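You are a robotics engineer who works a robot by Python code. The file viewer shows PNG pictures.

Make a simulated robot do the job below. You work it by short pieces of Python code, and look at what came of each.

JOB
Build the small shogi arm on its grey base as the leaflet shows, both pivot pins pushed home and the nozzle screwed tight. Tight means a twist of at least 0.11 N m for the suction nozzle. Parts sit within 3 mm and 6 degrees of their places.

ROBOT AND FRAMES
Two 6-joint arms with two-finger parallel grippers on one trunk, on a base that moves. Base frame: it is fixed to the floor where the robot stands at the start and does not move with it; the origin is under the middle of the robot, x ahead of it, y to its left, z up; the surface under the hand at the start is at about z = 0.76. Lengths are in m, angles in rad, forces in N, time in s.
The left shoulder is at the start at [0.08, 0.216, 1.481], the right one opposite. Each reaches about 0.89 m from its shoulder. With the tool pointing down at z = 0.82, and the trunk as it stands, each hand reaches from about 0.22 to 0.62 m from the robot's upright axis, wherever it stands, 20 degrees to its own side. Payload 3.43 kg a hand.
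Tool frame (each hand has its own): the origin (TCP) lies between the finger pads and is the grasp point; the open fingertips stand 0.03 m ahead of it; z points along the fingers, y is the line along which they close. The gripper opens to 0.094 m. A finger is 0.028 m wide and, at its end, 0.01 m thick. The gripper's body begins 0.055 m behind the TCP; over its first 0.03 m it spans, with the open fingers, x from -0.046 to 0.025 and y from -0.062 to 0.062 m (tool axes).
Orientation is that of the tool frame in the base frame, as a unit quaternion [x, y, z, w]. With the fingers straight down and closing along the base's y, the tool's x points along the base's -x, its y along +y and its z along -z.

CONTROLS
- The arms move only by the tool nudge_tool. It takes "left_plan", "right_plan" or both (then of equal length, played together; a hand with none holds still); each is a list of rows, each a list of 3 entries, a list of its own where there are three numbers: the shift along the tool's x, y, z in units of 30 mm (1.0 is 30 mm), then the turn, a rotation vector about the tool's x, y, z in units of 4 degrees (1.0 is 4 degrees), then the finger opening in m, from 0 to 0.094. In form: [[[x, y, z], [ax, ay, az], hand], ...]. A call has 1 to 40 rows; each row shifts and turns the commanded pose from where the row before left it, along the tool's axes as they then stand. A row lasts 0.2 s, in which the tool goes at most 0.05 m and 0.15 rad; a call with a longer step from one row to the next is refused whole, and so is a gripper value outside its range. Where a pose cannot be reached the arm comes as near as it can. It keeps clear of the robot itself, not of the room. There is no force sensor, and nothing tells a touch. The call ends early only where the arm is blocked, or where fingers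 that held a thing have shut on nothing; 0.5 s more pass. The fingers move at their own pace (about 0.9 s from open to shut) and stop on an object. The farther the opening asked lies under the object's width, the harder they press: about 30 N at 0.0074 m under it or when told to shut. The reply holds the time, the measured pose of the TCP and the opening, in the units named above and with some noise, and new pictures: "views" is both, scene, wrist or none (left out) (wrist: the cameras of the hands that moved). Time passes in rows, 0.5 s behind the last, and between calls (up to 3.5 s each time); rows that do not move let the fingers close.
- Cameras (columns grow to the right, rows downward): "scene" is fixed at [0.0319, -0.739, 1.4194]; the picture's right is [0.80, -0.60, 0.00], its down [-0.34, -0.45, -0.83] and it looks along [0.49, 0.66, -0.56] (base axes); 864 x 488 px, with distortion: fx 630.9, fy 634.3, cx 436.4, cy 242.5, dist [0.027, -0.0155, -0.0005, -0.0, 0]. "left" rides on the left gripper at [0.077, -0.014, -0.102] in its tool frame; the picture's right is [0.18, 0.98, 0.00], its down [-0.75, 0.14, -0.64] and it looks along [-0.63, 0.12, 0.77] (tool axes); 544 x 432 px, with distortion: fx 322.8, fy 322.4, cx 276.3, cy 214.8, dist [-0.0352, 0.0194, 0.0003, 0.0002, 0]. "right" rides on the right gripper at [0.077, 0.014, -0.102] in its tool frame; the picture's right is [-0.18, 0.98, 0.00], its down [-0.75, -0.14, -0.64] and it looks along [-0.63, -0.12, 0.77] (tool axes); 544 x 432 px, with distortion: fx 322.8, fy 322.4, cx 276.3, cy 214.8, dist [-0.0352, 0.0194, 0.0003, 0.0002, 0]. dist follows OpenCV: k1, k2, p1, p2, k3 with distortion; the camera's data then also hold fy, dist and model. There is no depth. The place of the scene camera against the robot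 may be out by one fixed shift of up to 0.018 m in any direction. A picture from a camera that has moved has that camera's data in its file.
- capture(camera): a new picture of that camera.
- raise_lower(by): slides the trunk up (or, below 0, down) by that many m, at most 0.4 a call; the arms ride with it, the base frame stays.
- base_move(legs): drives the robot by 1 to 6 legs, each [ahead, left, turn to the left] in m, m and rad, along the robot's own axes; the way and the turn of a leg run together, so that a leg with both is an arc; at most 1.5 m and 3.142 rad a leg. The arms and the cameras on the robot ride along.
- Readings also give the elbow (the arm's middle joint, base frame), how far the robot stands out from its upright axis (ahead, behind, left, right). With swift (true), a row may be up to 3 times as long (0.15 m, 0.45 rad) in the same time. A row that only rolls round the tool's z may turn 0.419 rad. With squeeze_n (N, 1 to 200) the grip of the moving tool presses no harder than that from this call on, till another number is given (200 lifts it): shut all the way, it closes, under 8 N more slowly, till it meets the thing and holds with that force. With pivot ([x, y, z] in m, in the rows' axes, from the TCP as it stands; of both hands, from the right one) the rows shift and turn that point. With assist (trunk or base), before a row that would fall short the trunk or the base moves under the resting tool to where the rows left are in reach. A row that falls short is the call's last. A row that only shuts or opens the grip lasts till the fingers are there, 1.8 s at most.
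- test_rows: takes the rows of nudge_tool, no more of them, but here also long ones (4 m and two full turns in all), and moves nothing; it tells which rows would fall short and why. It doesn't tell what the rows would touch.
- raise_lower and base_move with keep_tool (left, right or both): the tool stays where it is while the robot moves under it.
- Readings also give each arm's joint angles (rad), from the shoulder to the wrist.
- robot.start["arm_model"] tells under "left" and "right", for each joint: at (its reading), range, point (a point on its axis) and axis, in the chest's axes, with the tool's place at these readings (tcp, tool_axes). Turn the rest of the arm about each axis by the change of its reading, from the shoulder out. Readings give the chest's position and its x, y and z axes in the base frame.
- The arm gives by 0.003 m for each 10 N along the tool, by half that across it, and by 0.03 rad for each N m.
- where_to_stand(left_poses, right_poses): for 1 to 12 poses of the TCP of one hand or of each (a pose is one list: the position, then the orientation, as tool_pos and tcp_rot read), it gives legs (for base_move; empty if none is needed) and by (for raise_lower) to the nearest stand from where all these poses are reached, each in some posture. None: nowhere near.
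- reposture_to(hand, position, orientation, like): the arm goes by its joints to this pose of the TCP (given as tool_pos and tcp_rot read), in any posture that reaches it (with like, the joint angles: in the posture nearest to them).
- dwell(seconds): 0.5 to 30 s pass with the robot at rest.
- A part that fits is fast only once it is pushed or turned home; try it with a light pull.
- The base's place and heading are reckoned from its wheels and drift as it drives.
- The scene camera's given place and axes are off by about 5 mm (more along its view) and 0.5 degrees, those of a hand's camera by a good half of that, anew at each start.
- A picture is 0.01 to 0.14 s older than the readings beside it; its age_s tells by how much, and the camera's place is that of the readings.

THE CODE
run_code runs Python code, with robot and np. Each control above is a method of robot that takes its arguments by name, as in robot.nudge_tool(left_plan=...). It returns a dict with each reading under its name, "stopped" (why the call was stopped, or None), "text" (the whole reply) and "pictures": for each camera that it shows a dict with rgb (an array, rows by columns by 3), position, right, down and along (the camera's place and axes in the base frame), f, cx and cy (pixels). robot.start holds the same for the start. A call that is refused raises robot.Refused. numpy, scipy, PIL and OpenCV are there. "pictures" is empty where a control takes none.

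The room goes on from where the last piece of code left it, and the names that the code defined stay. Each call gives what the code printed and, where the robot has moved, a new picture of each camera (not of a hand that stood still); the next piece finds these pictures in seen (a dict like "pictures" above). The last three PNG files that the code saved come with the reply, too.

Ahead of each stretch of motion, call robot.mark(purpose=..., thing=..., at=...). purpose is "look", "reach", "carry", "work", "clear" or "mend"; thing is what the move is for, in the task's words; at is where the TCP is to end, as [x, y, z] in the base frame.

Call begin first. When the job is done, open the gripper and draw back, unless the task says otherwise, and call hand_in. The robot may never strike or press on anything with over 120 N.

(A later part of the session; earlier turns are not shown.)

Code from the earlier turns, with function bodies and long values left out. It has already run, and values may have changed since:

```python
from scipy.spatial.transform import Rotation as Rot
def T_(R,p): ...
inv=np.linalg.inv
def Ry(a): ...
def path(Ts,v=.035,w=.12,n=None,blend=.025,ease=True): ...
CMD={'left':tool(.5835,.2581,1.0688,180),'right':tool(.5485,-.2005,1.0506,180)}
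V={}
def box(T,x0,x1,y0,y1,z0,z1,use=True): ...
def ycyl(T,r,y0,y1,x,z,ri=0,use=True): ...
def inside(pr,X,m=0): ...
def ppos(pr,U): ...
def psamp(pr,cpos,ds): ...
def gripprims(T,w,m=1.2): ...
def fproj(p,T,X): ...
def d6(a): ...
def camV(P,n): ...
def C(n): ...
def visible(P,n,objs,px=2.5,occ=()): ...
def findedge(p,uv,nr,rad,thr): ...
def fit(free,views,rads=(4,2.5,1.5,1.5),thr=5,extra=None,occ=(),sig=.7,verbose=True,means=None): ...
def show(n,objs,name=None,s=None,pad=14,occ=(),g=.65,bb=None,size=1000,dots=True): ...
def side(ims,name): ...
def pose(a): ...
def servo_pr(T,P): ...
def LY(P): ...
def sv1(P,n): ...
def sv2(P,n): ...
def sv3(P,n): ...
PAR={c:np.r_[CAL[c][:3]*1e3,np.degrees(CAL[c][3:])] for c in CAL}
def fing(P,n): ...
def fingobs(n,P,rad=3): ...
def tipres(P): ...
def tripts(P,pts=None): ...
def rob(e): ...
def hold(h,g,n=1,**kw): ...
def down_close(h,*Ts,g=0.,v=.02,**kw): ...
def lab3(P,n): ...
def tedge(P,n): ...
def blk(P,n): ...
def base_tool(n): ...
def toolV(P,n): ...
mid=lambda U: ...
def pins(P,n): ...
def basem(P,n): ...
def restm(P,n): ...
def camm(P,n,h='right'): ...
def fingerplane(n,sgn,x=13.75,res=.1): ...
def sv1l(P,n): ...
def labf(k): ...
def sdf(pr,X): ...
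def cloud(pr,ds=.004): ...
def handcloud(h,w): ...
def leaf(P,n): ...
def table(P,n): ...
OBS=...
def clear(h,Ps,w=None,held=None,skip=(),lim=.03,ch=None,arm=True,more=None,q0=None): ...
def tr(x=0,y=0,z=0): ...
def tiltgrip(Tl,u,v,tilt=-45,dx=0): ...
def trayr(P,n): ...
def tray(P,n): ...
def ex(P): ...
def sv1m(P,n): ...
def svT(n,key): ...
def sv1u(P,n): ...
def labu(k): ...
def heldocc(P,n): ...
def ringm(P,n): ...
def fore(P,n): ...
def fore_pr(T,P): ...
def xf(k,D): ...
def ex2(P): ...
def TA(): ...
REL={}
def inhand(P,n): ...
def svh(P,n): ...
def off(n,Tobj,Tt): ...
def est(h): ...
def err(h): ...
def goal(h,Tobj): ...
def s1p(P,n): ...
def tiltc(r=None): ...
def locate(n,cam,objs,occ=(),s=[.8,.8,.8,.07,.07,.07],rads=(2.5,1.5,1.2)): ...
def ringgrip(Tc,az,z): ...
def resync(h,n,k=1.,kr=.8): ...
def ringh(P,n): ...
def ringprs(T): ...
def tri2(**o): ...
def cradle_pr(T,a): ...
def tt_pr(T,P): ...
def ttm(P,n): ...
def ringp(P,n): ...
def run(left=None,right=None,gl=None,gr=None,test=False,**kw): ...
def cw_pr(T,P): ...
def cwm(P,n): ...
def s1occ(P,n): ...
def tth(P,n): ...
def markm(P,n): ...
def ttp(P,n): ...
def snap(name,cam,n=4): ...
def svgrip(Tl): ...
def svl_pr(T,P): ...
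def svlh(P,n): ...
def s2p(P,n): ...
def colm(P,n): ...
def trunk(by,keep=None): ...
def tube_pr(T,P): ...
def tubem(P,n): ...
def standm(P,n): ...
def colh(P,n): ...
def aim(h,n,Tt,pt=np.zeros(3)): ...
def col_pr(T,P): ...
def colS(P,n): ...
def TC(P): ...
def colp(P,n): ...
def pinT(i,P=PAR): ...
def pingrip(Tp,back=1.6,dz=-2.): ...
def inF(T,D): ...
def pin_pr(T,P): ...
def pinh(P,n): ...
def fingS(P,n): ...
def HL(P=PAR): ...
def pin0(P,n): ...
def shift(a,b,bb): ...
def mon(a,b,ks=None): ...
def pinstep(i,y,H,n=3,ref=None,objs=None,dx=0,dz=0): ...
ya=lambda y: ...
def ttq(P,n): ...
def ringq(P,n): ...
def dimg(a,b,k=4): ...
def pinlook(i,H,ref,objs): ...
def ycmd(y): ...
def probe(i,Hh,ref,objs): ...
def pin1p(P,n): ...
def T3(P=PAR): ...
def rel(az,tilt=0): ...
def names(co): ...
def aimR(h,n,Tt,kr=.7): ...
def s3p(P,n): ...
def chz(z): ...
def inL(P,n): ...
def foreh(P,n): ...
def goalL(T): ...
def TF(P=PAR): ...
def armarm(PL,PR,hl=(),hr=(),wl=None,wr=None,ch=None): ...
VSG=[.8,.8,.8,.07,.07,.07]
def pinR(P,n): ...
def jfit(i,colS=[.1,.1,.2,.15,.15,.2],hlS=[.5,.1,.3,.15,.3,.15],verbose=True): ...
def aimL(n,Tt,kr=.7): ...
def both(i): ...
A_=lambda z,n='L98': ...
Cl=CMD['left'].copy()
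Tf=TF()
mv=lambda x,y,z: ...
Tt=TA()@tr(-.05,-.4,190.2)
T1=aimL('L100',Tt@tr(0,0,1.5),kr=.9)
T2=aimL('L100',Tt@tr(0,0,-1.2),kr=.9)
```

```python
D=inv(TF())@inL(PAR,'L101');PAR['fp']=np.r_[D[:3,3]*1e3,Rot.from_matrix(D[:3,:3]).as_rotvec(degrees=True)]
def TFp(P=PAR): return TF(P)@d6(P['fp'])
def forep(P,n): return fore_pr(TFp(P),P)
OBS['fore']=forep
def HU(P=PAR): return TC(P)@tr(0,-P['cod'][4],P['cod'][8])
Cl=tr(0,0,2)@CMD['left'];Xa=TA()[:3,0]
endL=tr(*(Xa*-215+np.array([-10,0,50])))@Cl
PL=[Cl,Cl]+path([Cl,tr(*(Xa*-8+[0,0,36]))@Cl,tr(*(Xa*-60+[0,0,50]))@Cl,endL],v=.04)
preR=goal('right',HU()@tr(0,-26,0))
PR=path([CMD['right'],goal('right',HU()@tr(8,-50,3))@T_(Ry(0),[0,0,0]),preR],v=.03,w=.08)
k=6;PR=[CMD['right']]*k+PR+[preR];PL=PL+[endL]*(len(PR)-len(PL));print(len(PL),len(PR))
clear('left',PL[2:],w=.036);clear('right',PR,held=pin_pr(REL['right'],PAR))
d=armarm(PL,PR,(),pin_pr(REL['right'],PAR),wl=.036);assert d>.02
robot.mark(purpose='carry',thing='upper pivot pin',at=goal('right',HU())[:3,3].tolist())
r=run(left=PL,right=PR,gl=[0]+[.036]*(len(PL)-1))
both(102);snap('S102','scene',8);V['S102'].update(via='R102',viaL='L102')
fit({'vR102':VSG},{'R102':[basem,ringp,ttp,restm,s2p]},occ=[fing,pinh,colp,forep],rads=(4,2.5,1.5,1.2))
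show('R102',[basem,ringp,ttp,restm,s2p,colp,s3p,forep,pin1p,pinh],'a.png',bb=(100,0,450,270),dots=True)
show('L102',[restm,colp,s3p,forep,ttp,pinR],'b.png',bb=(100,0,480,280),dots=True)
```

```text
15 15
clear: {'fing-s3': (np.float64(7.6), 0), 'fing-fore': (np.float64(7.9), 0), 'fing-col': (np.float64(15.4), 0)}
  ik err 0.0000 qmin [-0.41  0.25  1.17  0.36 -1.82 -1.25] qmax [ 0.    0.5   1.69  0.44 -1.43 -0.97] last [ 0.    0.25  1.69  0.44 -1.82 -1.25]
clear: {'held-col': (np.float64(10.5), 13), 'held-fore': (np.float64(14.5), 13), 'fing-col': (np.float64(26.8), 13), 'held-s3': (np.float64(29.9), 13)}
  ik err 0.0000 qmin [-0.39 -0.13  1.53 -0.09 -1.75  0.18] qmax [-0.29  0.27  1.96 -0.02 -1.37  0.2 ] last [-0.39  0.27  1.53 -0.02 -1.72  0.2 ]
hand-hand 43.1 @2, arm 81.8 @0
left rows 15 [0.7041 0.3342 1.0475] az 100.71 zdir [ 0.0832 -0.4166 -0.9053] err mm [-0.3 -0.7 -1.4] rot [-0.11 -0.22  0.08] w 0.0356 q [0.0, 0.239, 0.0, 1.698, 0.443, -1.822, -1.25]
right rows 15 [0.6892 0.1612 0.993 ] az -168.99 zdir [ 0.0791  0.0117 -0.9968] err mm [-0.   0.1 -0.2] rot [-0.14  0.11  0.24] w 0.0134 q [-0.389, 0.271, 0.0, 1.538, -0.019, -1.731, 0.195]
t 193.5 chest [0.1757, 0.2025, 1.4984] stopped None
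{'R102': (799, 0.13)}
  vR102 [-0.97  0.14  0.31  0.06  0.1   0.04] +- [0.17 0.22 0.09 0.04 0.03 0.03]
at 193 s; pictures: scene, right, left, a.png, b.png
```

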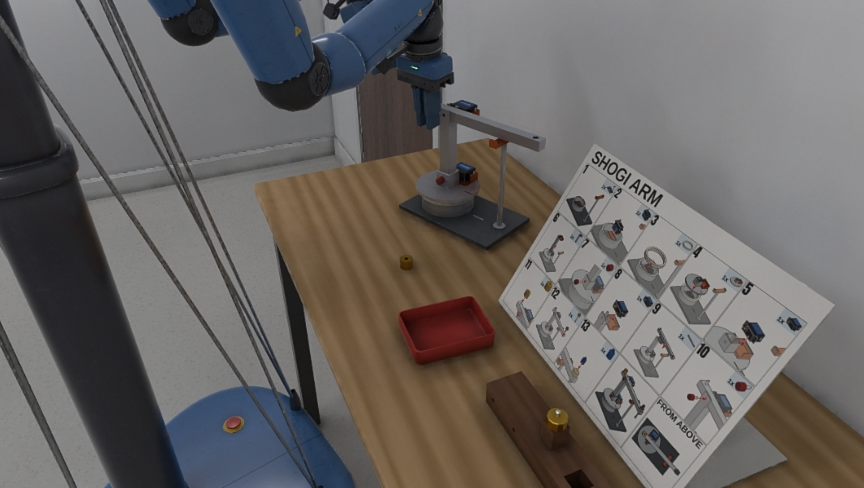

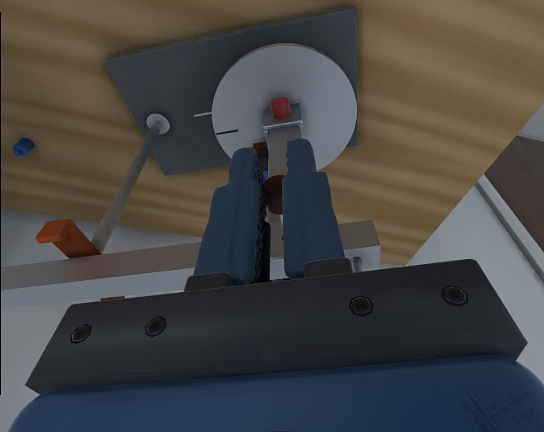

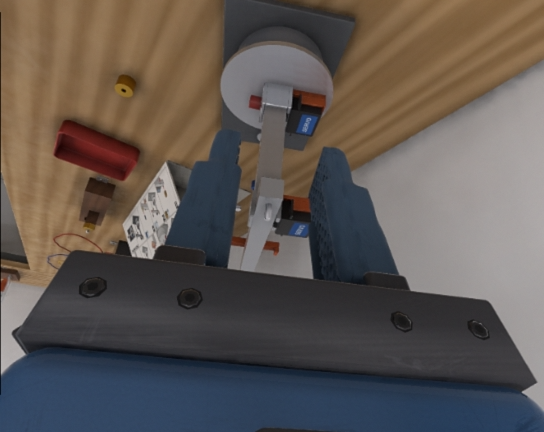

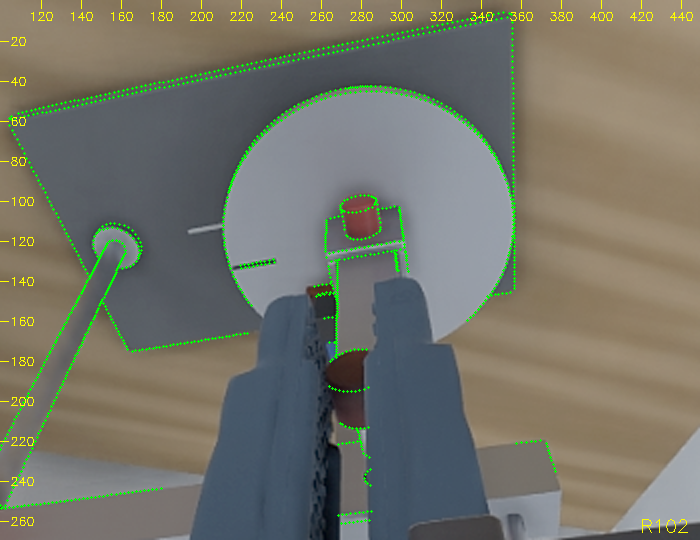

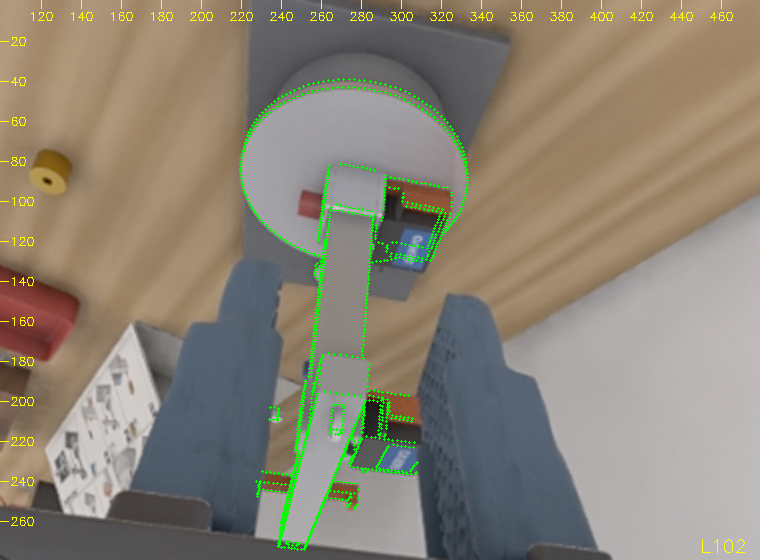

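```python
PAR['pnd']=np.array([7.5,11.9,2.9,16.5])
def ufit(i,verbose=False,extra={}):
    L_,R_='L%d'%i,'R%d'%i
    fit(dict({'v'+L_:VSG,'v'+R_:VSG,'colp':[.05,.05,.05,.4,.3,.2],'fp':[.3,.15,.05,.1,.05,.3]},**extra),{R_:[basem,ttp,restm,colp,forep],L_:[basem,ttp,s2p,colp,s3p,forep,restm]},occ=[fing,pinR,s3p,pin1p],rads=(3,2,1.5,1.2),verbose=verbose)
    D=inv(HU())@inhand(PAR,R_);Cc=inv(HU0)@CMD['right']@REL['right']@d6(PAR['h']);Dw=inv(HU0)@inhand(PAR,R_)
    print(i,'pin-hole',(D[:3,3]*1e3).round(2),Rot.from_matrix(D[:3,:3]).as_rotvec(degrees=True).round(2),'cmd',(Cc[:3,3]*1e3).round(2),'act-cmd',((Dw-Cc)[:3,3]*1e3).round(2),tiltc(),'\n   col',PAR['colp'].round(2),'fp',PAR['fp'].round(2))
HU0=HU()
ufit(102,True)
show('L102',[colp,s3p,forep,pinR],'a.png',bb=(220,170,300,240),dots=True)
show('L102',[ttp,pin1p],'b.png',bb=(240,80,280,120),dots=True)
show('R102',[colp,pinh],'c.png',bb=(250,165,310,265),dots=True)
```

```text
{'R102': (996, 0.15), 'L102': (1105, 0.22)}
  vL102 [ 0.73 -0.2  -0.46 -0.01  0.06 -0.06] +- [0.27 0.29 0.19 0.04 0.04 0.04]
  vR102 [-0.99  0.18  0.33  0.06  0.1   0.05] +- [0.16 0.19 0.08 0.04 0.03 0.03]
  colp [-0.04 -0.54  2.77 -0.13 -0.   -0.17] +- [0.05 0.05 0.05 0.05 0.06 0.14]
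  fp [ 0.02  0.02  0.53 -0.09  0.08 -0.05] +- [0.17 0.08 0.05 0.09 0.04 0.15]
102 pin-hole [ -1.07 -26.22   0.02] [-0.29 -0.14  0.26] cmd [ -0. -26.  -0.] act-cmd [-1.03 -0.36  0.  ] [1. 1.] 
   col [-0.04 -0.54  2.77 -0.13 -0.   -0.17] fp [ 0.02  0.02  0.53 -0.09  0.08 -0.05]
at 193 s; pictures: a.png, b.png, c.png
```

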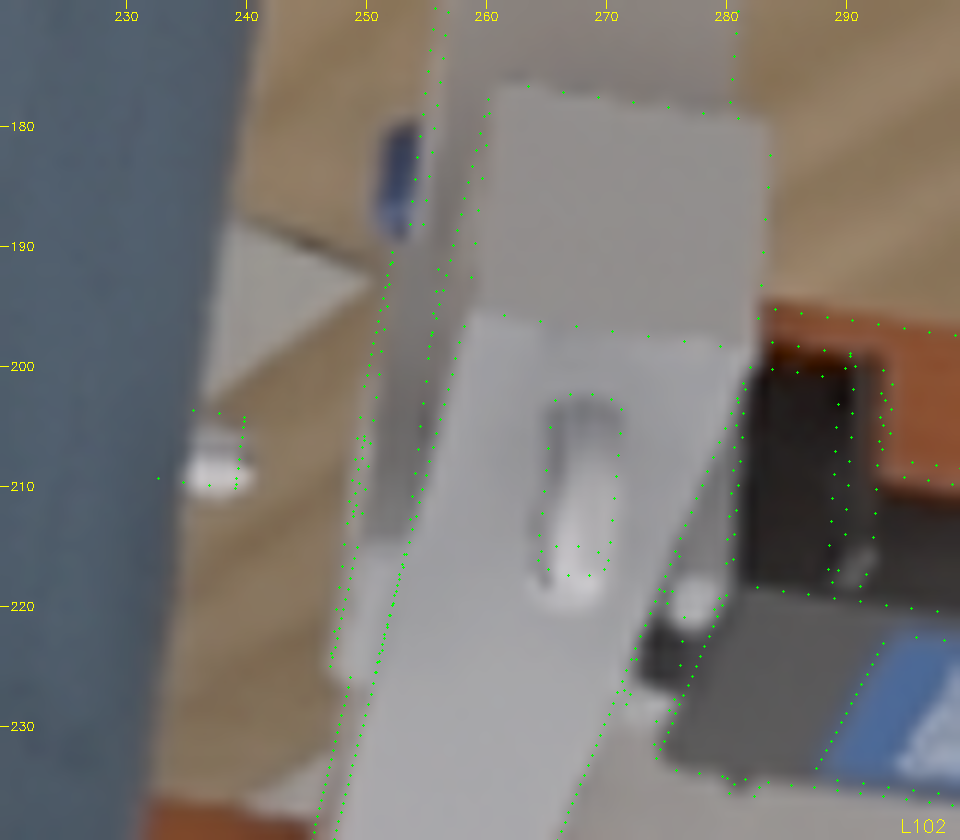

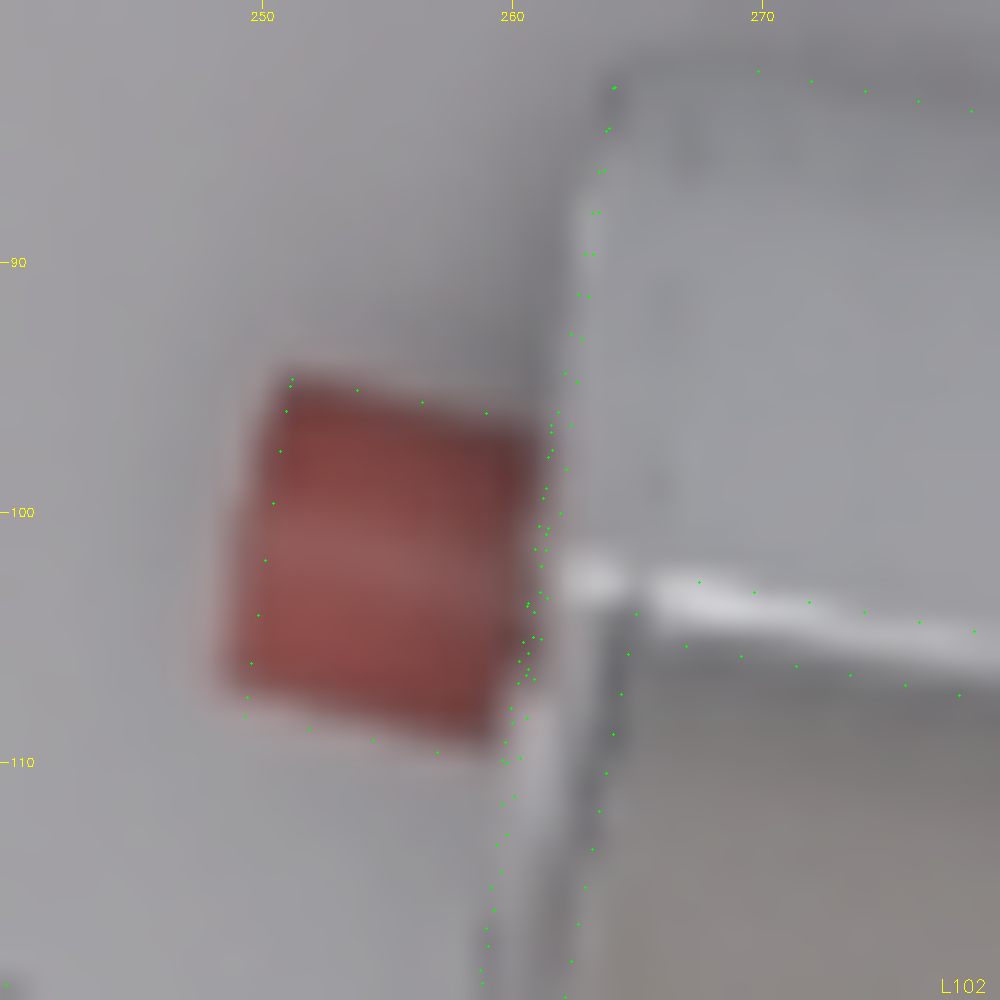

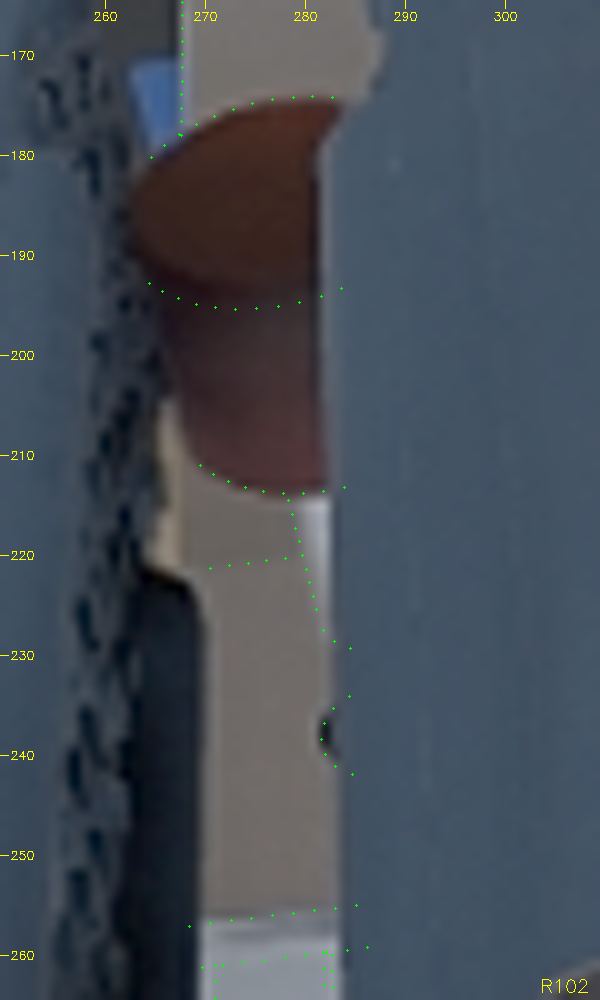

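```python
T1=aimR('right','R102',HU()@tr(0,-18,-.15),kr=.5)
r=run(right=path([CMD['right'],T1],n=2,ease=False)+[T1]);both(103);ufit(103)
show('L103',[colp,s3p,forep,pinR],'a.png',bb=(225,185,270,230),dots=True)
show('R103',[colp,pinh],'c.png',bb=(260,200,300,250),dots=True)
```

```text
right rows 3 [0.6971 0.1618 0.9921] az -168.99 zdir [ 0.0811  0.0118 -0.9966] err mm [-0.3  0.2 -0.8] rot [-0.23  0.12  0.37] w 0.0134 q [-0.382, 0.291, 0.0, 1.504, -0.017, -1.717, 0.19]
t 194.1 chest [0.1761, 0.2026, 1.4984] stopped None
103 pin-hole [  0.49 -18.12  -1.39] [-0.26 -0.09  0.41] cmd [  1.08 -17.78  -0.16] act-cmd [-0.63 -0.45 -1.21] [4. 1.] 
   col [-0.04 -0.53  2.8  -0.13 -0.01 -0.32] fp [ 0.1   0.03  0.55 -0.16  0.07  0.05]
at 194 s; pictures: scene, right, a.png, c.png
```

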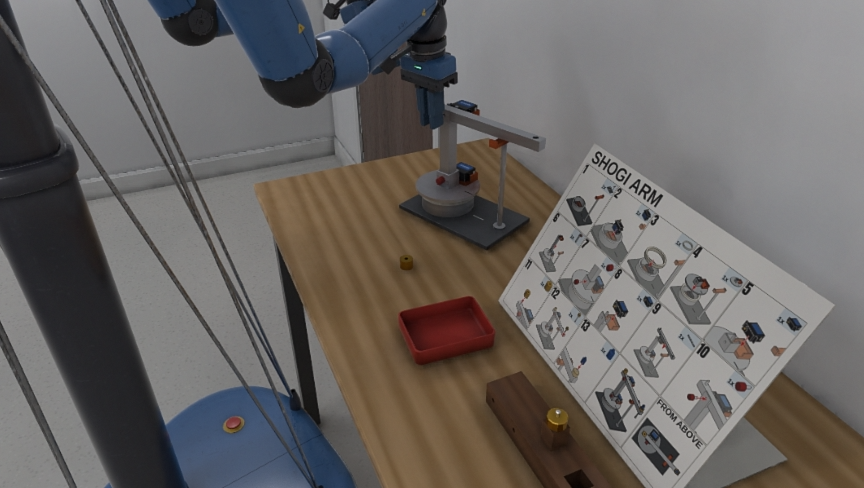

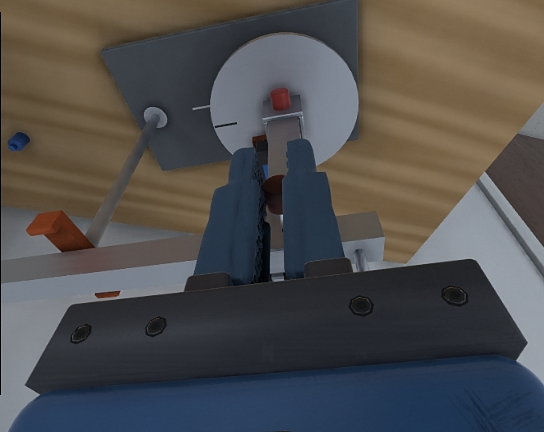

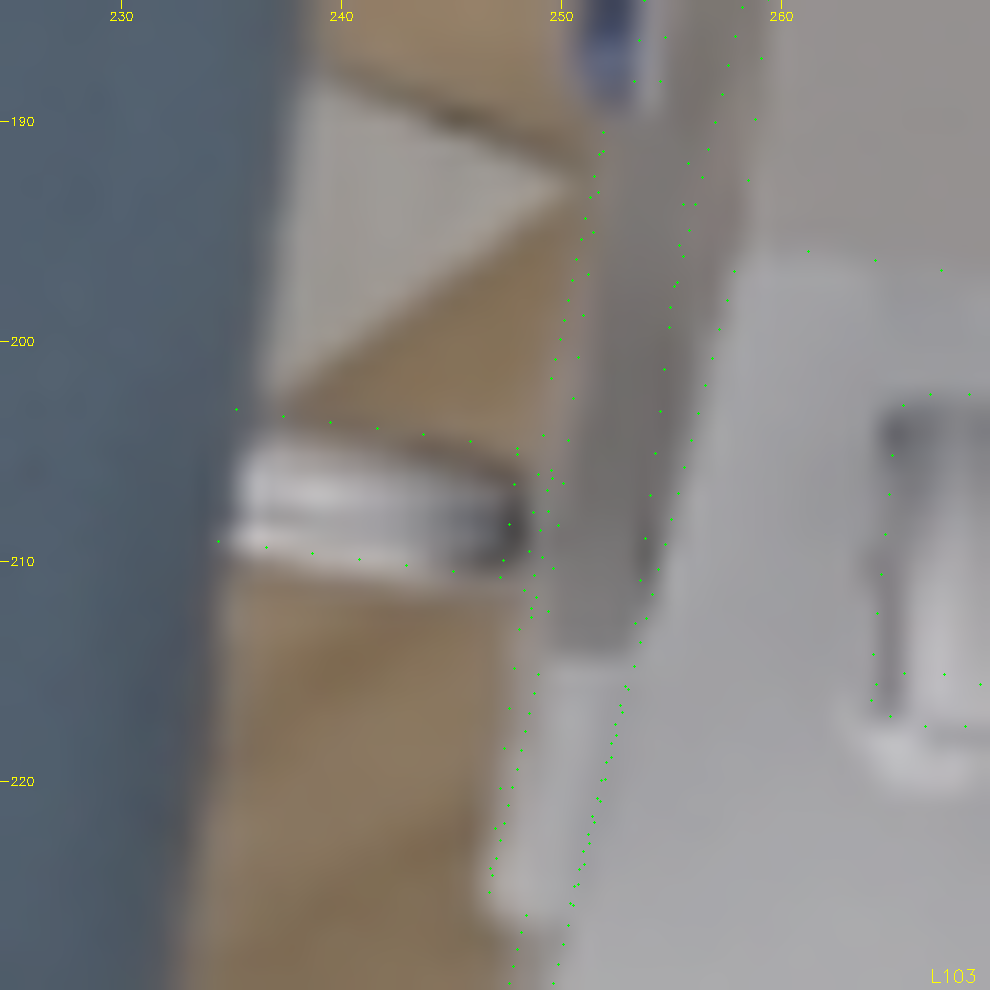

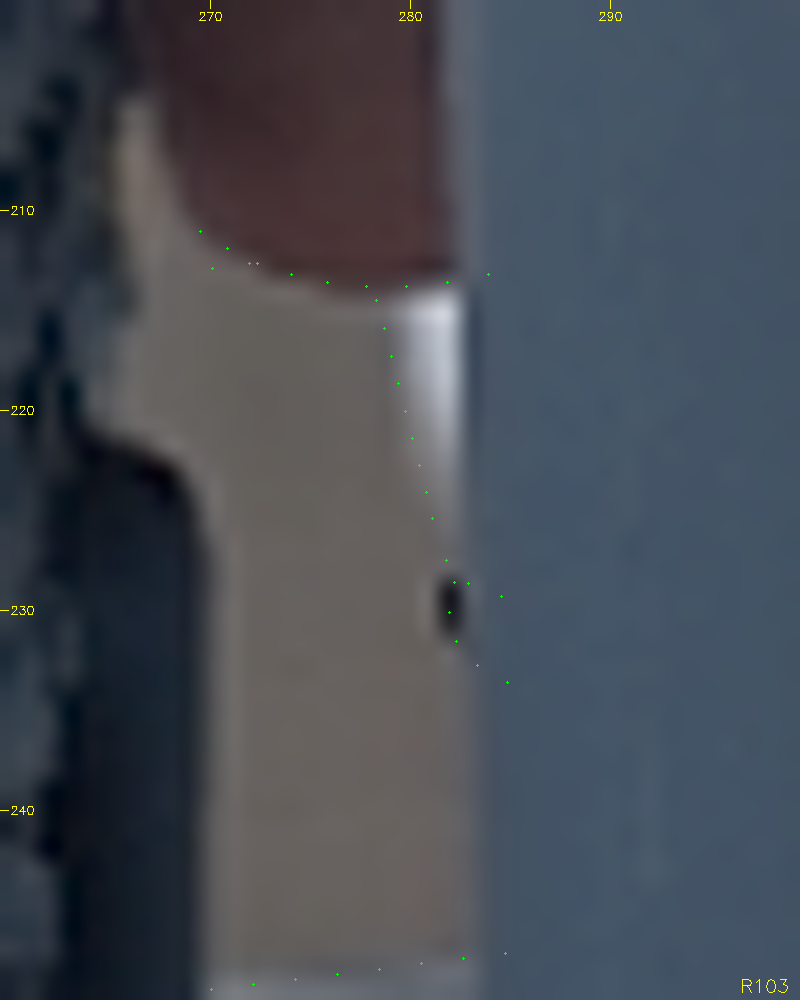

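```python
snap('S103','scene',8)
def ustep(i,steps):
    Cc=CMD['right'].copy();r=run(right=[tr(*(HU0[:3,:3]@np.array(s,float)))@Cc for s in steps]);both(i);ufit(i)
    print('   L shift',{k:np.round(shift('L103','L%d'%i,b)[0],2).tolist() for k,b in {'servo3':(280,190,309,238),'servo2':(285,85,328,138),'discrim':(225,36,320,80)}.items()})
ustep(104,[(-.4,.3,.9),(-.4,2,.9),(-.4,4,.9),(-.4,4,.9)])
show('L104',[colp,s3p,forep,pinR],'a.png',bb=(225,185,270,230),dots=True)
```

```text
right rows 4 [0.7012 0.1626 0.9945] az -168.99 zdir [ 0.0811  0.0118 -0.9966] err mm [-0.1 -0.2  0.7] rot [-0.23  0.12  0.37] w 0.0134 q [-0.38, 0.304, 0.0, 1.492, -0.017, -1.717, 0.188]
t 195.3 chest [0.1758, 0.2025, 1.4984] stopped None
104 pin-hole [  0.63 -16.27  -0.34] [ 0.62 -0.16  0.77] cmd [  0.68 -13.78   0.74] act-cmd [-0.1  -0.38 -0.6 ] [2. 1.] 
   col [-0.04 -0.51  2.83 -0.97  0.05 -0.68] fp [-0.1   0.13  0.57 -0.21  0.06 -0.45]
   L shift {'servo3': [2.85, 0.16], 'servo2': [0.3, -0.08], 'discrim': [0.26, -0.01]}
at 195 s; pictures: scene, right, a.png
```

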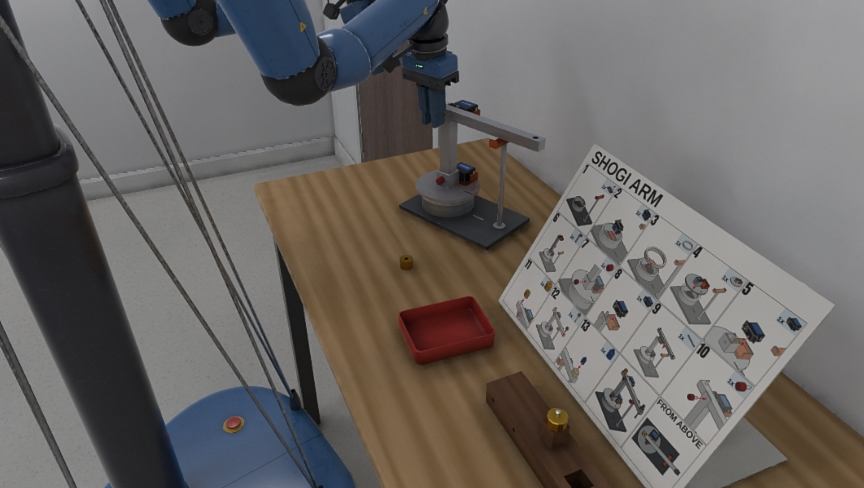

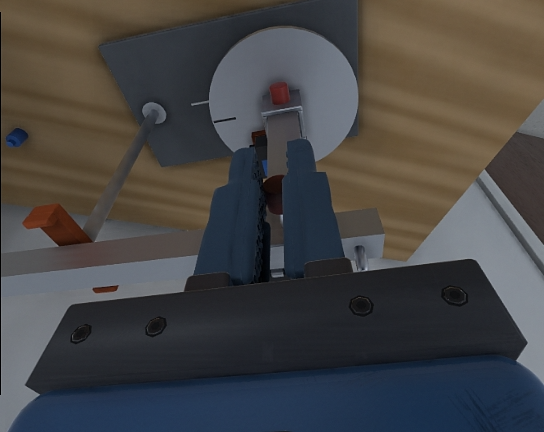

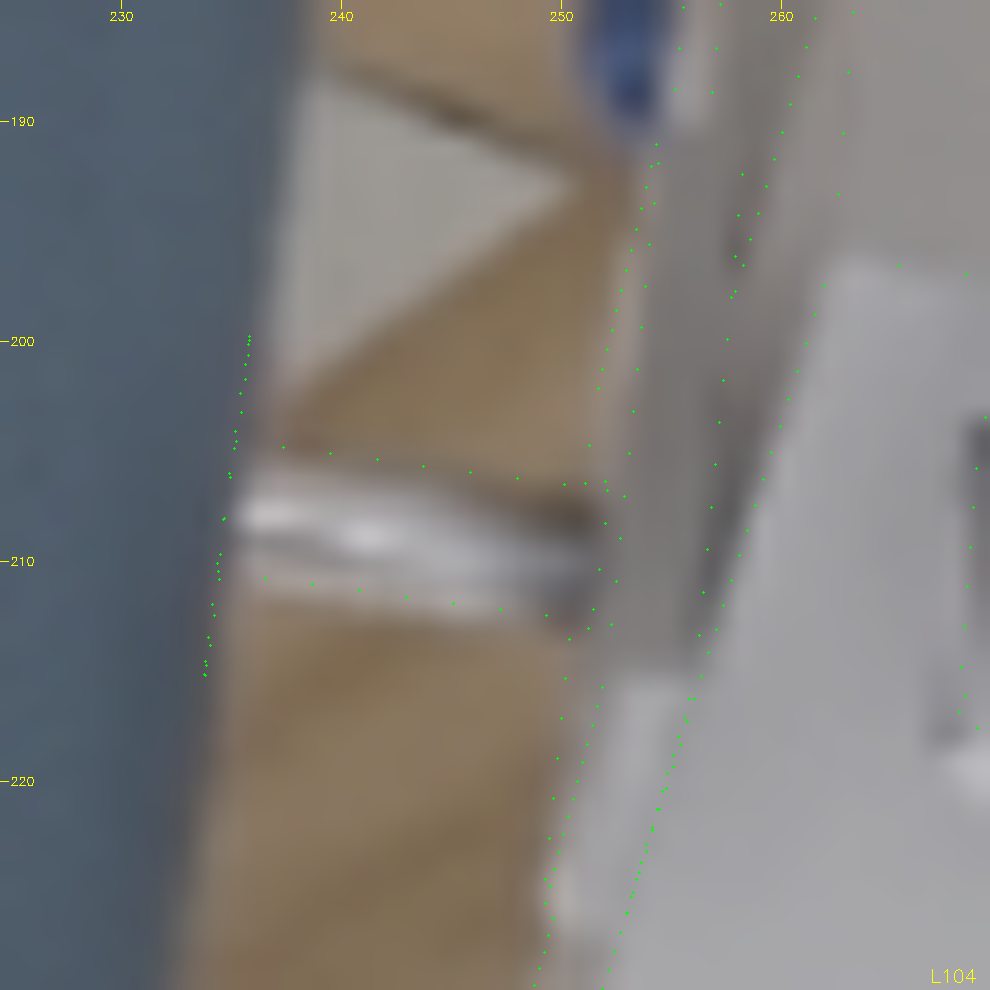

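```python
ustep(105,[(-.7,0,-.1),(-.7,1.5,-.1),(-.7,1.5,-.1)])
show('L105',[colp,s3p,forep,pinR],'a.png',bb=(225,185,270,230),dots=True)
```

```text
right rows 3 [0.7025 0.1639 0.9943] az -168.99 zdir [ 0.0811  0.0118 -0.9966] err mm [-0.1  0.1  0.6] rot [-0.23  0.12  0.37] w 0.0134 q [-0.382, 0.307, 0.0, 1.485, -0.019, -1.714, 0.188]
t 195.9 chest [0.1759, 0.2025, 1.4984] stopped None
105 pin-hole [  0.04 -15.61  -0.63] [ 0.78 -0.14  0.9 ] cmd [ -0.02 -12.28   0.64] act-cmd [-0.15 -0.76 -0.71] [3. 1.] 
   col [-0.04 -0.48  2.84 -1.14  0.02 -0.81] fp [-0.03  0.16  0.57 -0.26  0.05 -0.53]
   L shift {'servo3': [3.29, 0.17], 'servo2': [0.28, -0.06], 'discrim': [0.18, -0.04]}
at 196 s; pictures: scene, a.png
```

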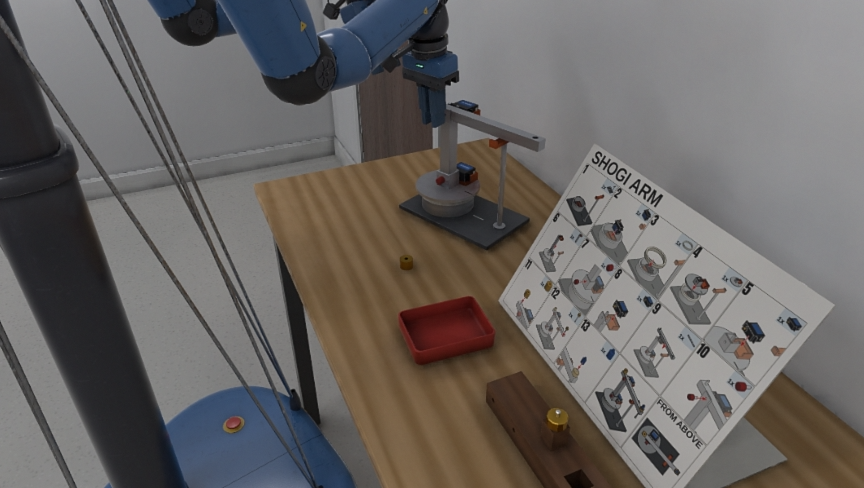

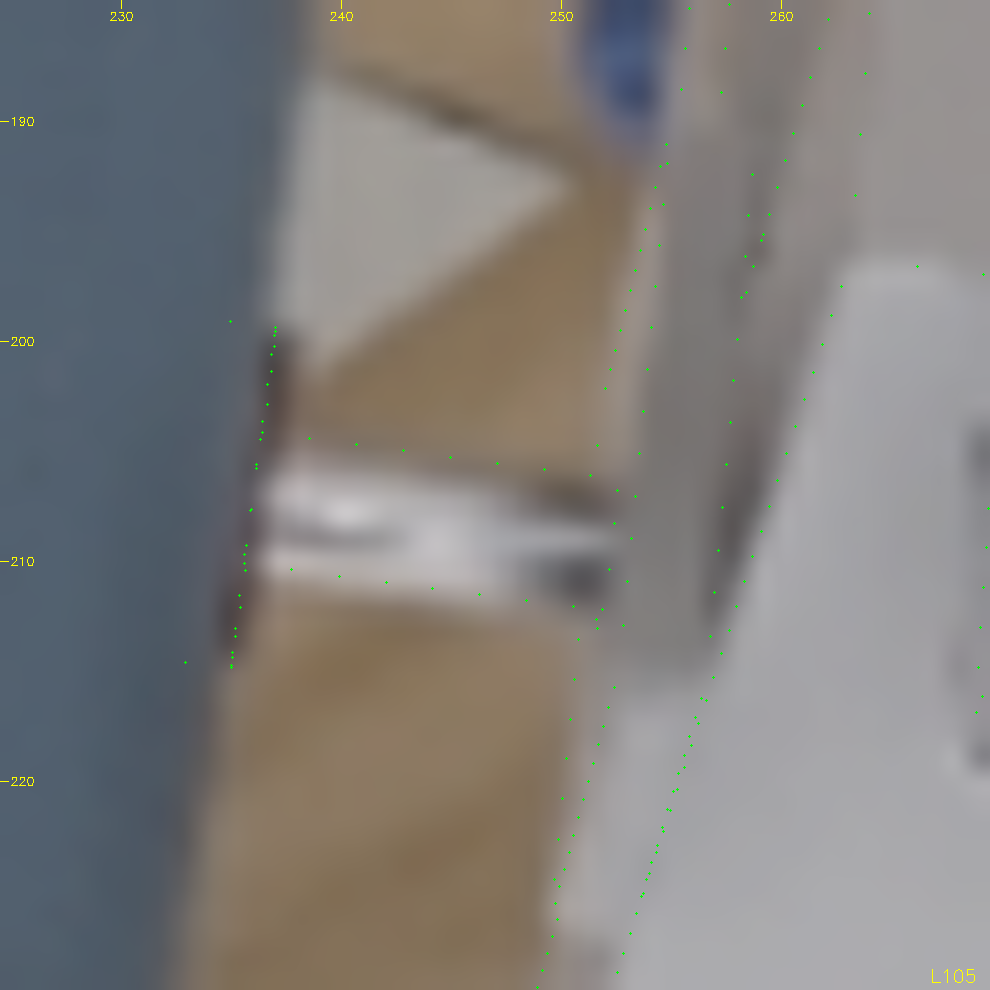

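```python
ustep(106,[(0,1.2,.15),(0,2.5,.15),(0,2.5,.15)])
show('L106',[colp,s3p,forep,pinR],'a.png',bb=(225,185,270,230),dots=True)
```

```text
right rows 3 [0.7052 0.1648 0.9938] az -168.96 zdir [ 0.0824  0.02   -0.9964] err mm [ 0.1  0.6 -0. ] rot [0.24 0.04 0.4 ] w 0.0134 q [-0.377, 0.312, 0.0, 1.477, -0.012, -1.707, 0.187]
t 196.6 chest [0.176, 0.2026, 1.4984] stopped None
106 pin-hole [  0.39 -12.6   -0.74] [1.07 0.24 0.94] cmd [-0.02 -9.78  0.79] act-cmd [ 0.14  0.04 -0.95] [3. 1.] 
   col [-0.05 -0.47  2.86 -1.25 -0.01 -0.84] fp [ 0.11  0.17  0.58 -0.3   0.06 -0.5 ]
   L shift {'servo3': [3.55, 0.19], 'servo2': [0.22, -0.09], 'discrim': [0.07, -0.01]}
at 197 s; pictures: scene, right, a.png
```

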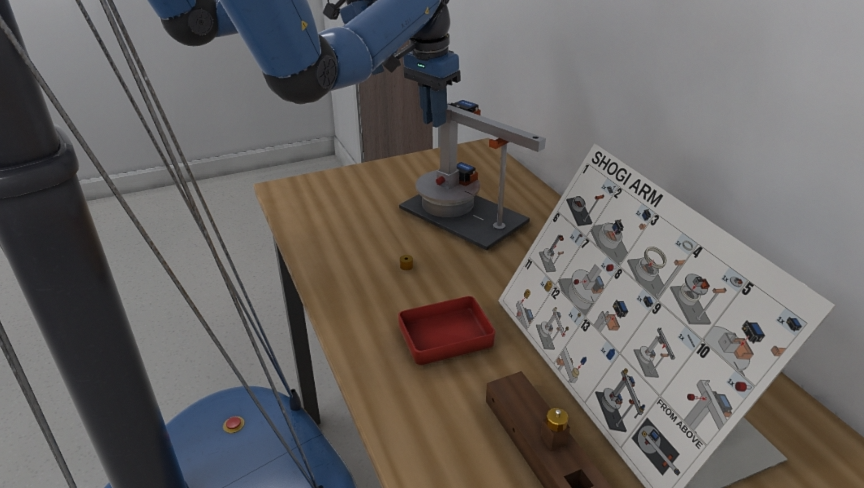

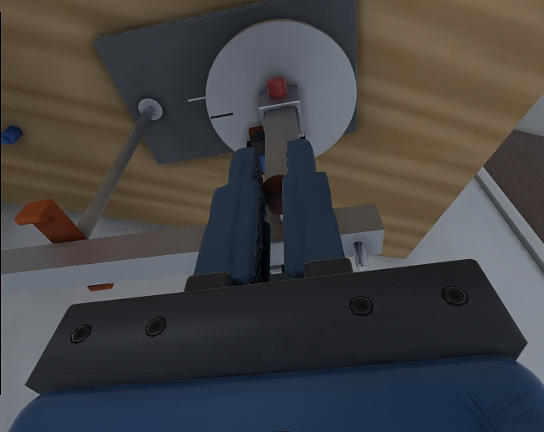

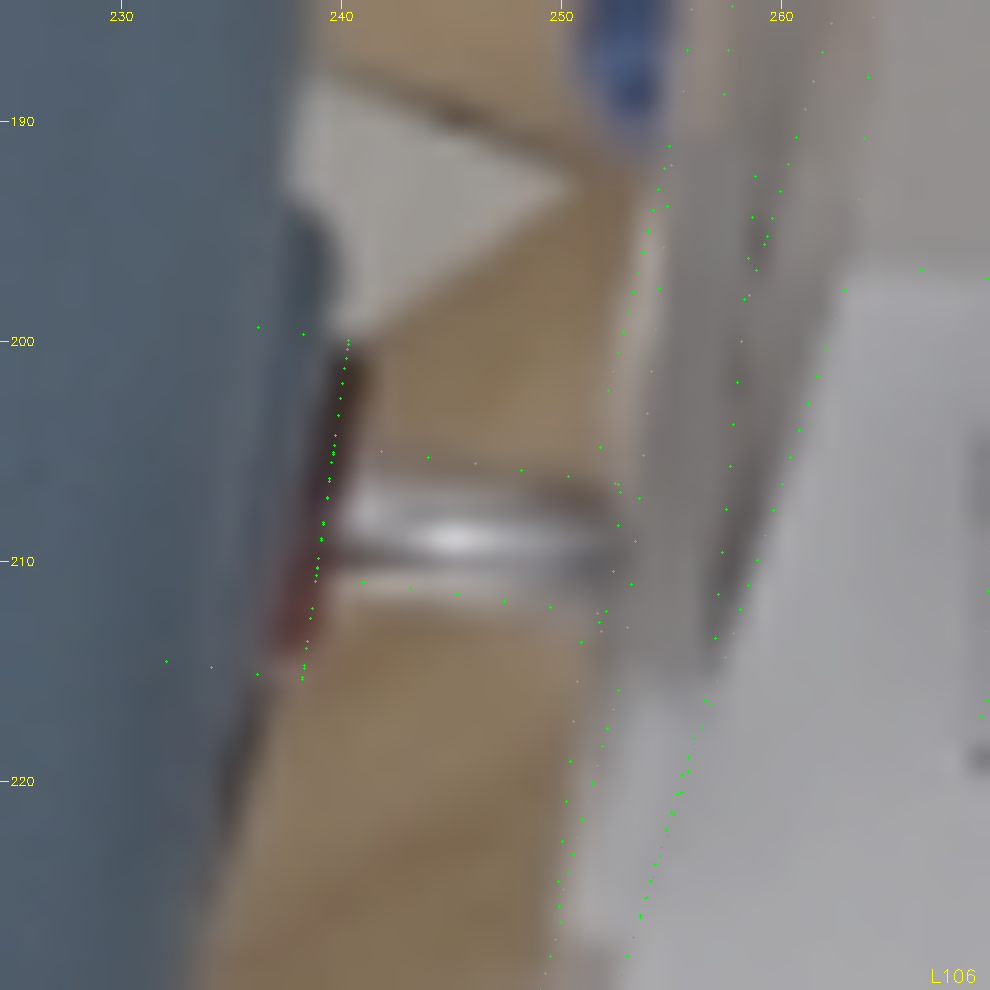

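```python
ustep(107,[(-.2,1.5,0),(-.2,3,0),(-.2,4.5,0)])
y=(inv(HU())@inhand(PAR,'R107'))[1,3]*1e3
if y>-9.3:
    rem=-1.-y
    ustep(108,[(0,rem*k/3,0) for k in (1,2,3)])
    show('L108',[colp,s3p,forep,pinR],'a.png',bb=(225,185,270,230),dots=True)
```

```text
right rows 3 [0.7095 0.1666 0.9928] az -168.96 zdir [ 0.0804  0.0198 -0.9966] err mm [ 0.   1.3 -1. ] rot [0.23 0.16 0.4 ] w 0.0134 q [-0.377, 0.326, 0.0, 1.457, -0.012, -1.703, 0.185]
t 197.5 chest [0.176, 0.2024, 1.4984] stopped None
107 pin-hole [-0.19 -8.52 -0.55] [1.06 0.19 0.91] cmd [-0.22 -5.28  0.79] act-cmd [ 0.   -0.18 -0.78] [4. 0.] 
   col [-0.07 -0.45  2.9  -1.31  0.06 -0.79] fp [-0.06  0.27  0.61 -0.36  0.07 -0.43]
   L shift {'servo3': [3.82, 0.14], 'servo2': [0.28, -0.12], 'discrim': [0.22, -0.07]}
right rows 3 [0.7176 0.1673 0.9949] az -169.09 zdir [ 0.0766  0.0173 -0.9969] err mm [0.7 0.6 1.1] rot [0.1  0.38 0.27] w 0.0134 q [-0.374, 0.349, 0.0, 1.426, -0.012, -1.695, 0.182]
t 198.4 chest [0.1759, 0.2024, 1.4984] stopped None
108 pin-hole [-0.07 -1.86 -0.16] [1.21 0.17 1.02] cmd [-0.22  2.24  0.79] act-cmd [ 0.27 -0.51 -0.42] [3. 0.] 
   col [-0.1  -0.43  2.96 -1.5   0.1  -0.86] fp [-0.13  0.31  0.68 -0.38  0.09 -0.54]
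   L shift {'servo3': [4.11, 0.19], 'servo2': [0.25, -0.1], 'discrim': [0.09, -0.07]}
at 198 s; pictures: scene, right, a.png
```

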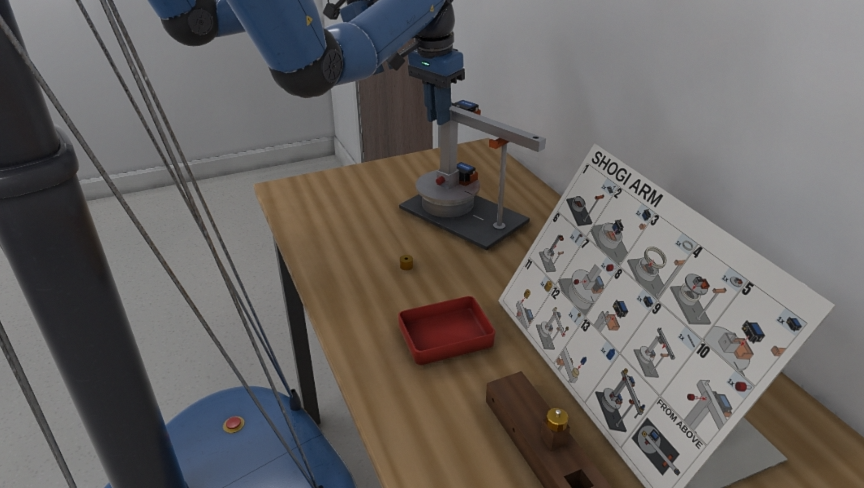

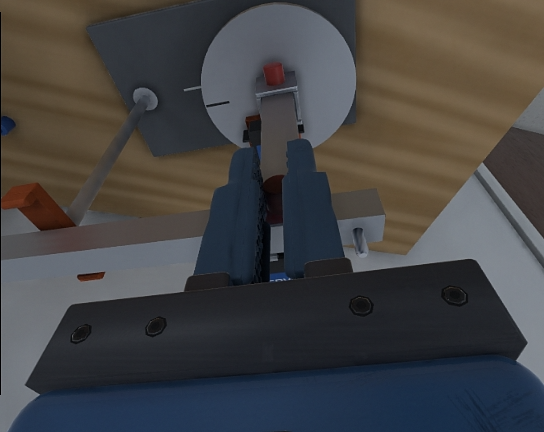

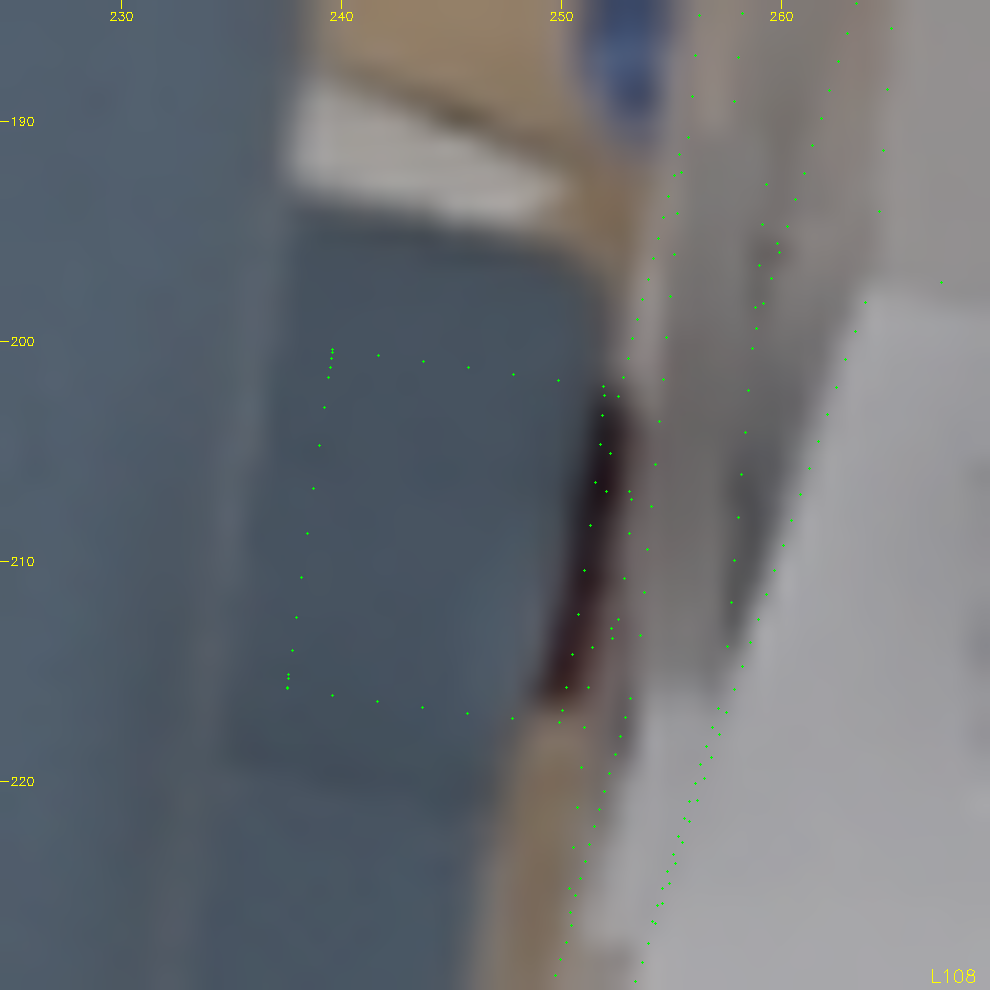

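```python
ustep(109,[(0,1,0),(0,2,0)])
show('L109',[colp,s3p,forep,pinR],'a.png',bb=(225,185,270,230),dots=True)
snap('S109','scene',8);mon('S103','S109',['plate','rest','disc'])
```

```text
right rows 2 [0.7177 0.1673 0.9946] az -169.09 zdir [ 0.0766  0.0173 -0.9969] err mm [-1.1  0.2  0.8] rot [0.1  0.38 0.27] w 0.0134 q [-0.374, 0.351, 0.0, 1.421, -0.012, -1.693, 0.182]
t 198.8 chest [0.1753, 0.203, 1.4977] stopped None
109 pin-hole [ 0.05 -1.62 -0.32] [1.1  0.19 1.01] cmd [-0.22  4.24  0.79] act-cmd [ 0.26 -2.44 -0.56] [-4. -1.] 
   col [-0.14 -0.42  2.99 -1.43  0.07 -0.88] fp [-0.07  0.34  0.73 -0.41  0.1  -0.5 ]
   L shift {'servo3': [4.83, -0.06], 'servo2': [0.78, -0.31], 'discrim': [0.62, -0.2]}
{'plate': ([0.02, -0.03], 0.998), 'rest': ([0.35, -0.26], 0.994), 'disc': ([-0.07, -0.02], 0.998)}
at 199 s; pictures: scene, a.png
```

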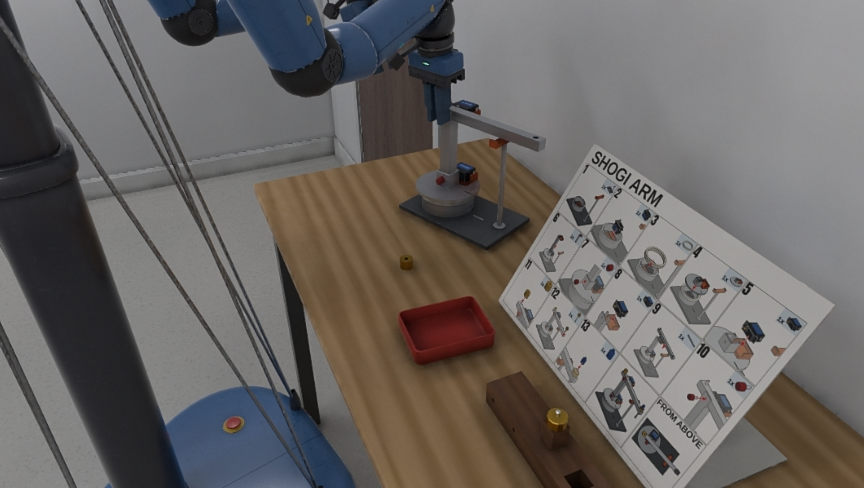

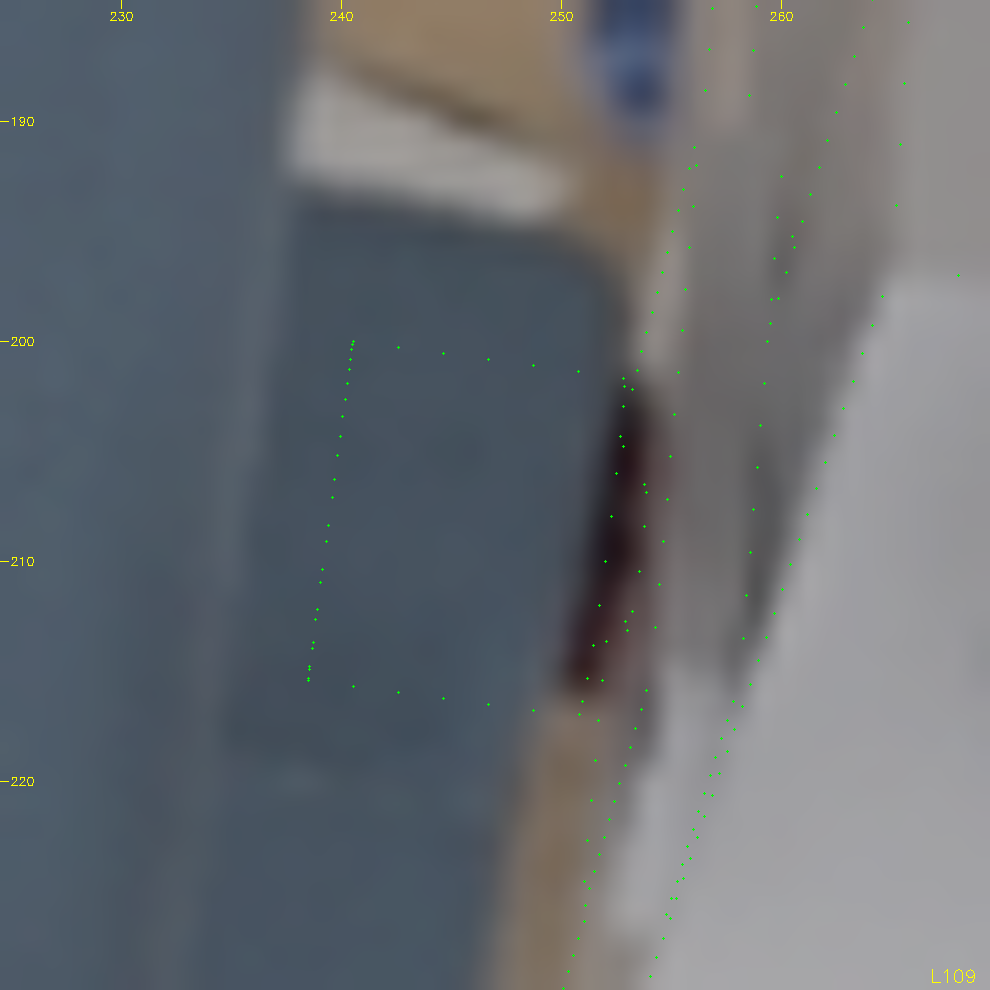

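```python
ustep(110,[(0,1.2,0),(0,2.4,0)])
ustep(111,[(0,-1.5,0),(0,-3,0),(0,-4.5,-.1),(0,-6,-.2),(0,-7.3,-.3),(0,-8.2,-.3)])
show('L111',[colp,s3p,forep,pinR],'a.png',bb=(225,185,270,230),dots=True)
```

```text
right rows 2 [0.7178 0.1656 0.9936] az -168.97 zdir [ 0.0706  0.0169 -0.9974] err mm [-3.4 -2.  -0.2] rot [0.06 0.72 0.38] w 0.0134 q [-0.372, 0.358, 0.0, 1.408, -0.01, -1.695, 0.18]
t 199.4 chest [0.175, 0.2025, 1.4999] stopped None
110 pin-hole [ 0.06 -1.32 -0.55] [0.72 0.13 1.03] cmd [-0.22  6.64  0.79] act-cmd [ 0.33 -4.57 -0.78] [-10.  -2.] 
   col [-0.15 -0.41  3.01 -1.42  0.1  -0.89] fp [ 0.    0.24  0.74 -0.42  0.11 -0.34]
   L shift {'servo3': [5.65, -0.17], 'servo2': [1.47, -0.46], 'discrim': [1.29, -0.33]}
right rows 6 [0.7136 0.1652 0.9928] az -168.97 zdir [ 0.0804  0.0198 -0.9966] err mm [ 0.5 -0.8 -0.7] rot [0.23 0.16 0.39] w 0.0134 q [-0.374, 0.335, 0.0, 1.443, -0.012, -1.695, 0.183]
t 200.8 chest [0.1774, 0.2031, 1.499] stopped None
111 pin-hole [ 0.3  -2.01 -0.57] [0.14 0.18 0.75] cmd [-0.22 -1.56  0.49] act-cmd [ 0.47 -0.   -0.77] [3. 1.] 
   col [-0.15 -0.39  3.01 -0.29  0.05 -0.66] fp [ 0.26 -0.03  0.74 -0.38  0.1   0.54]
   L shift {'servo3': [0.59, 0.0], 'servo2': [0.08, -0.03], 'discrim': [0.12, -0.03]}
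at 201 s; pictures: scene, right, a.png
```

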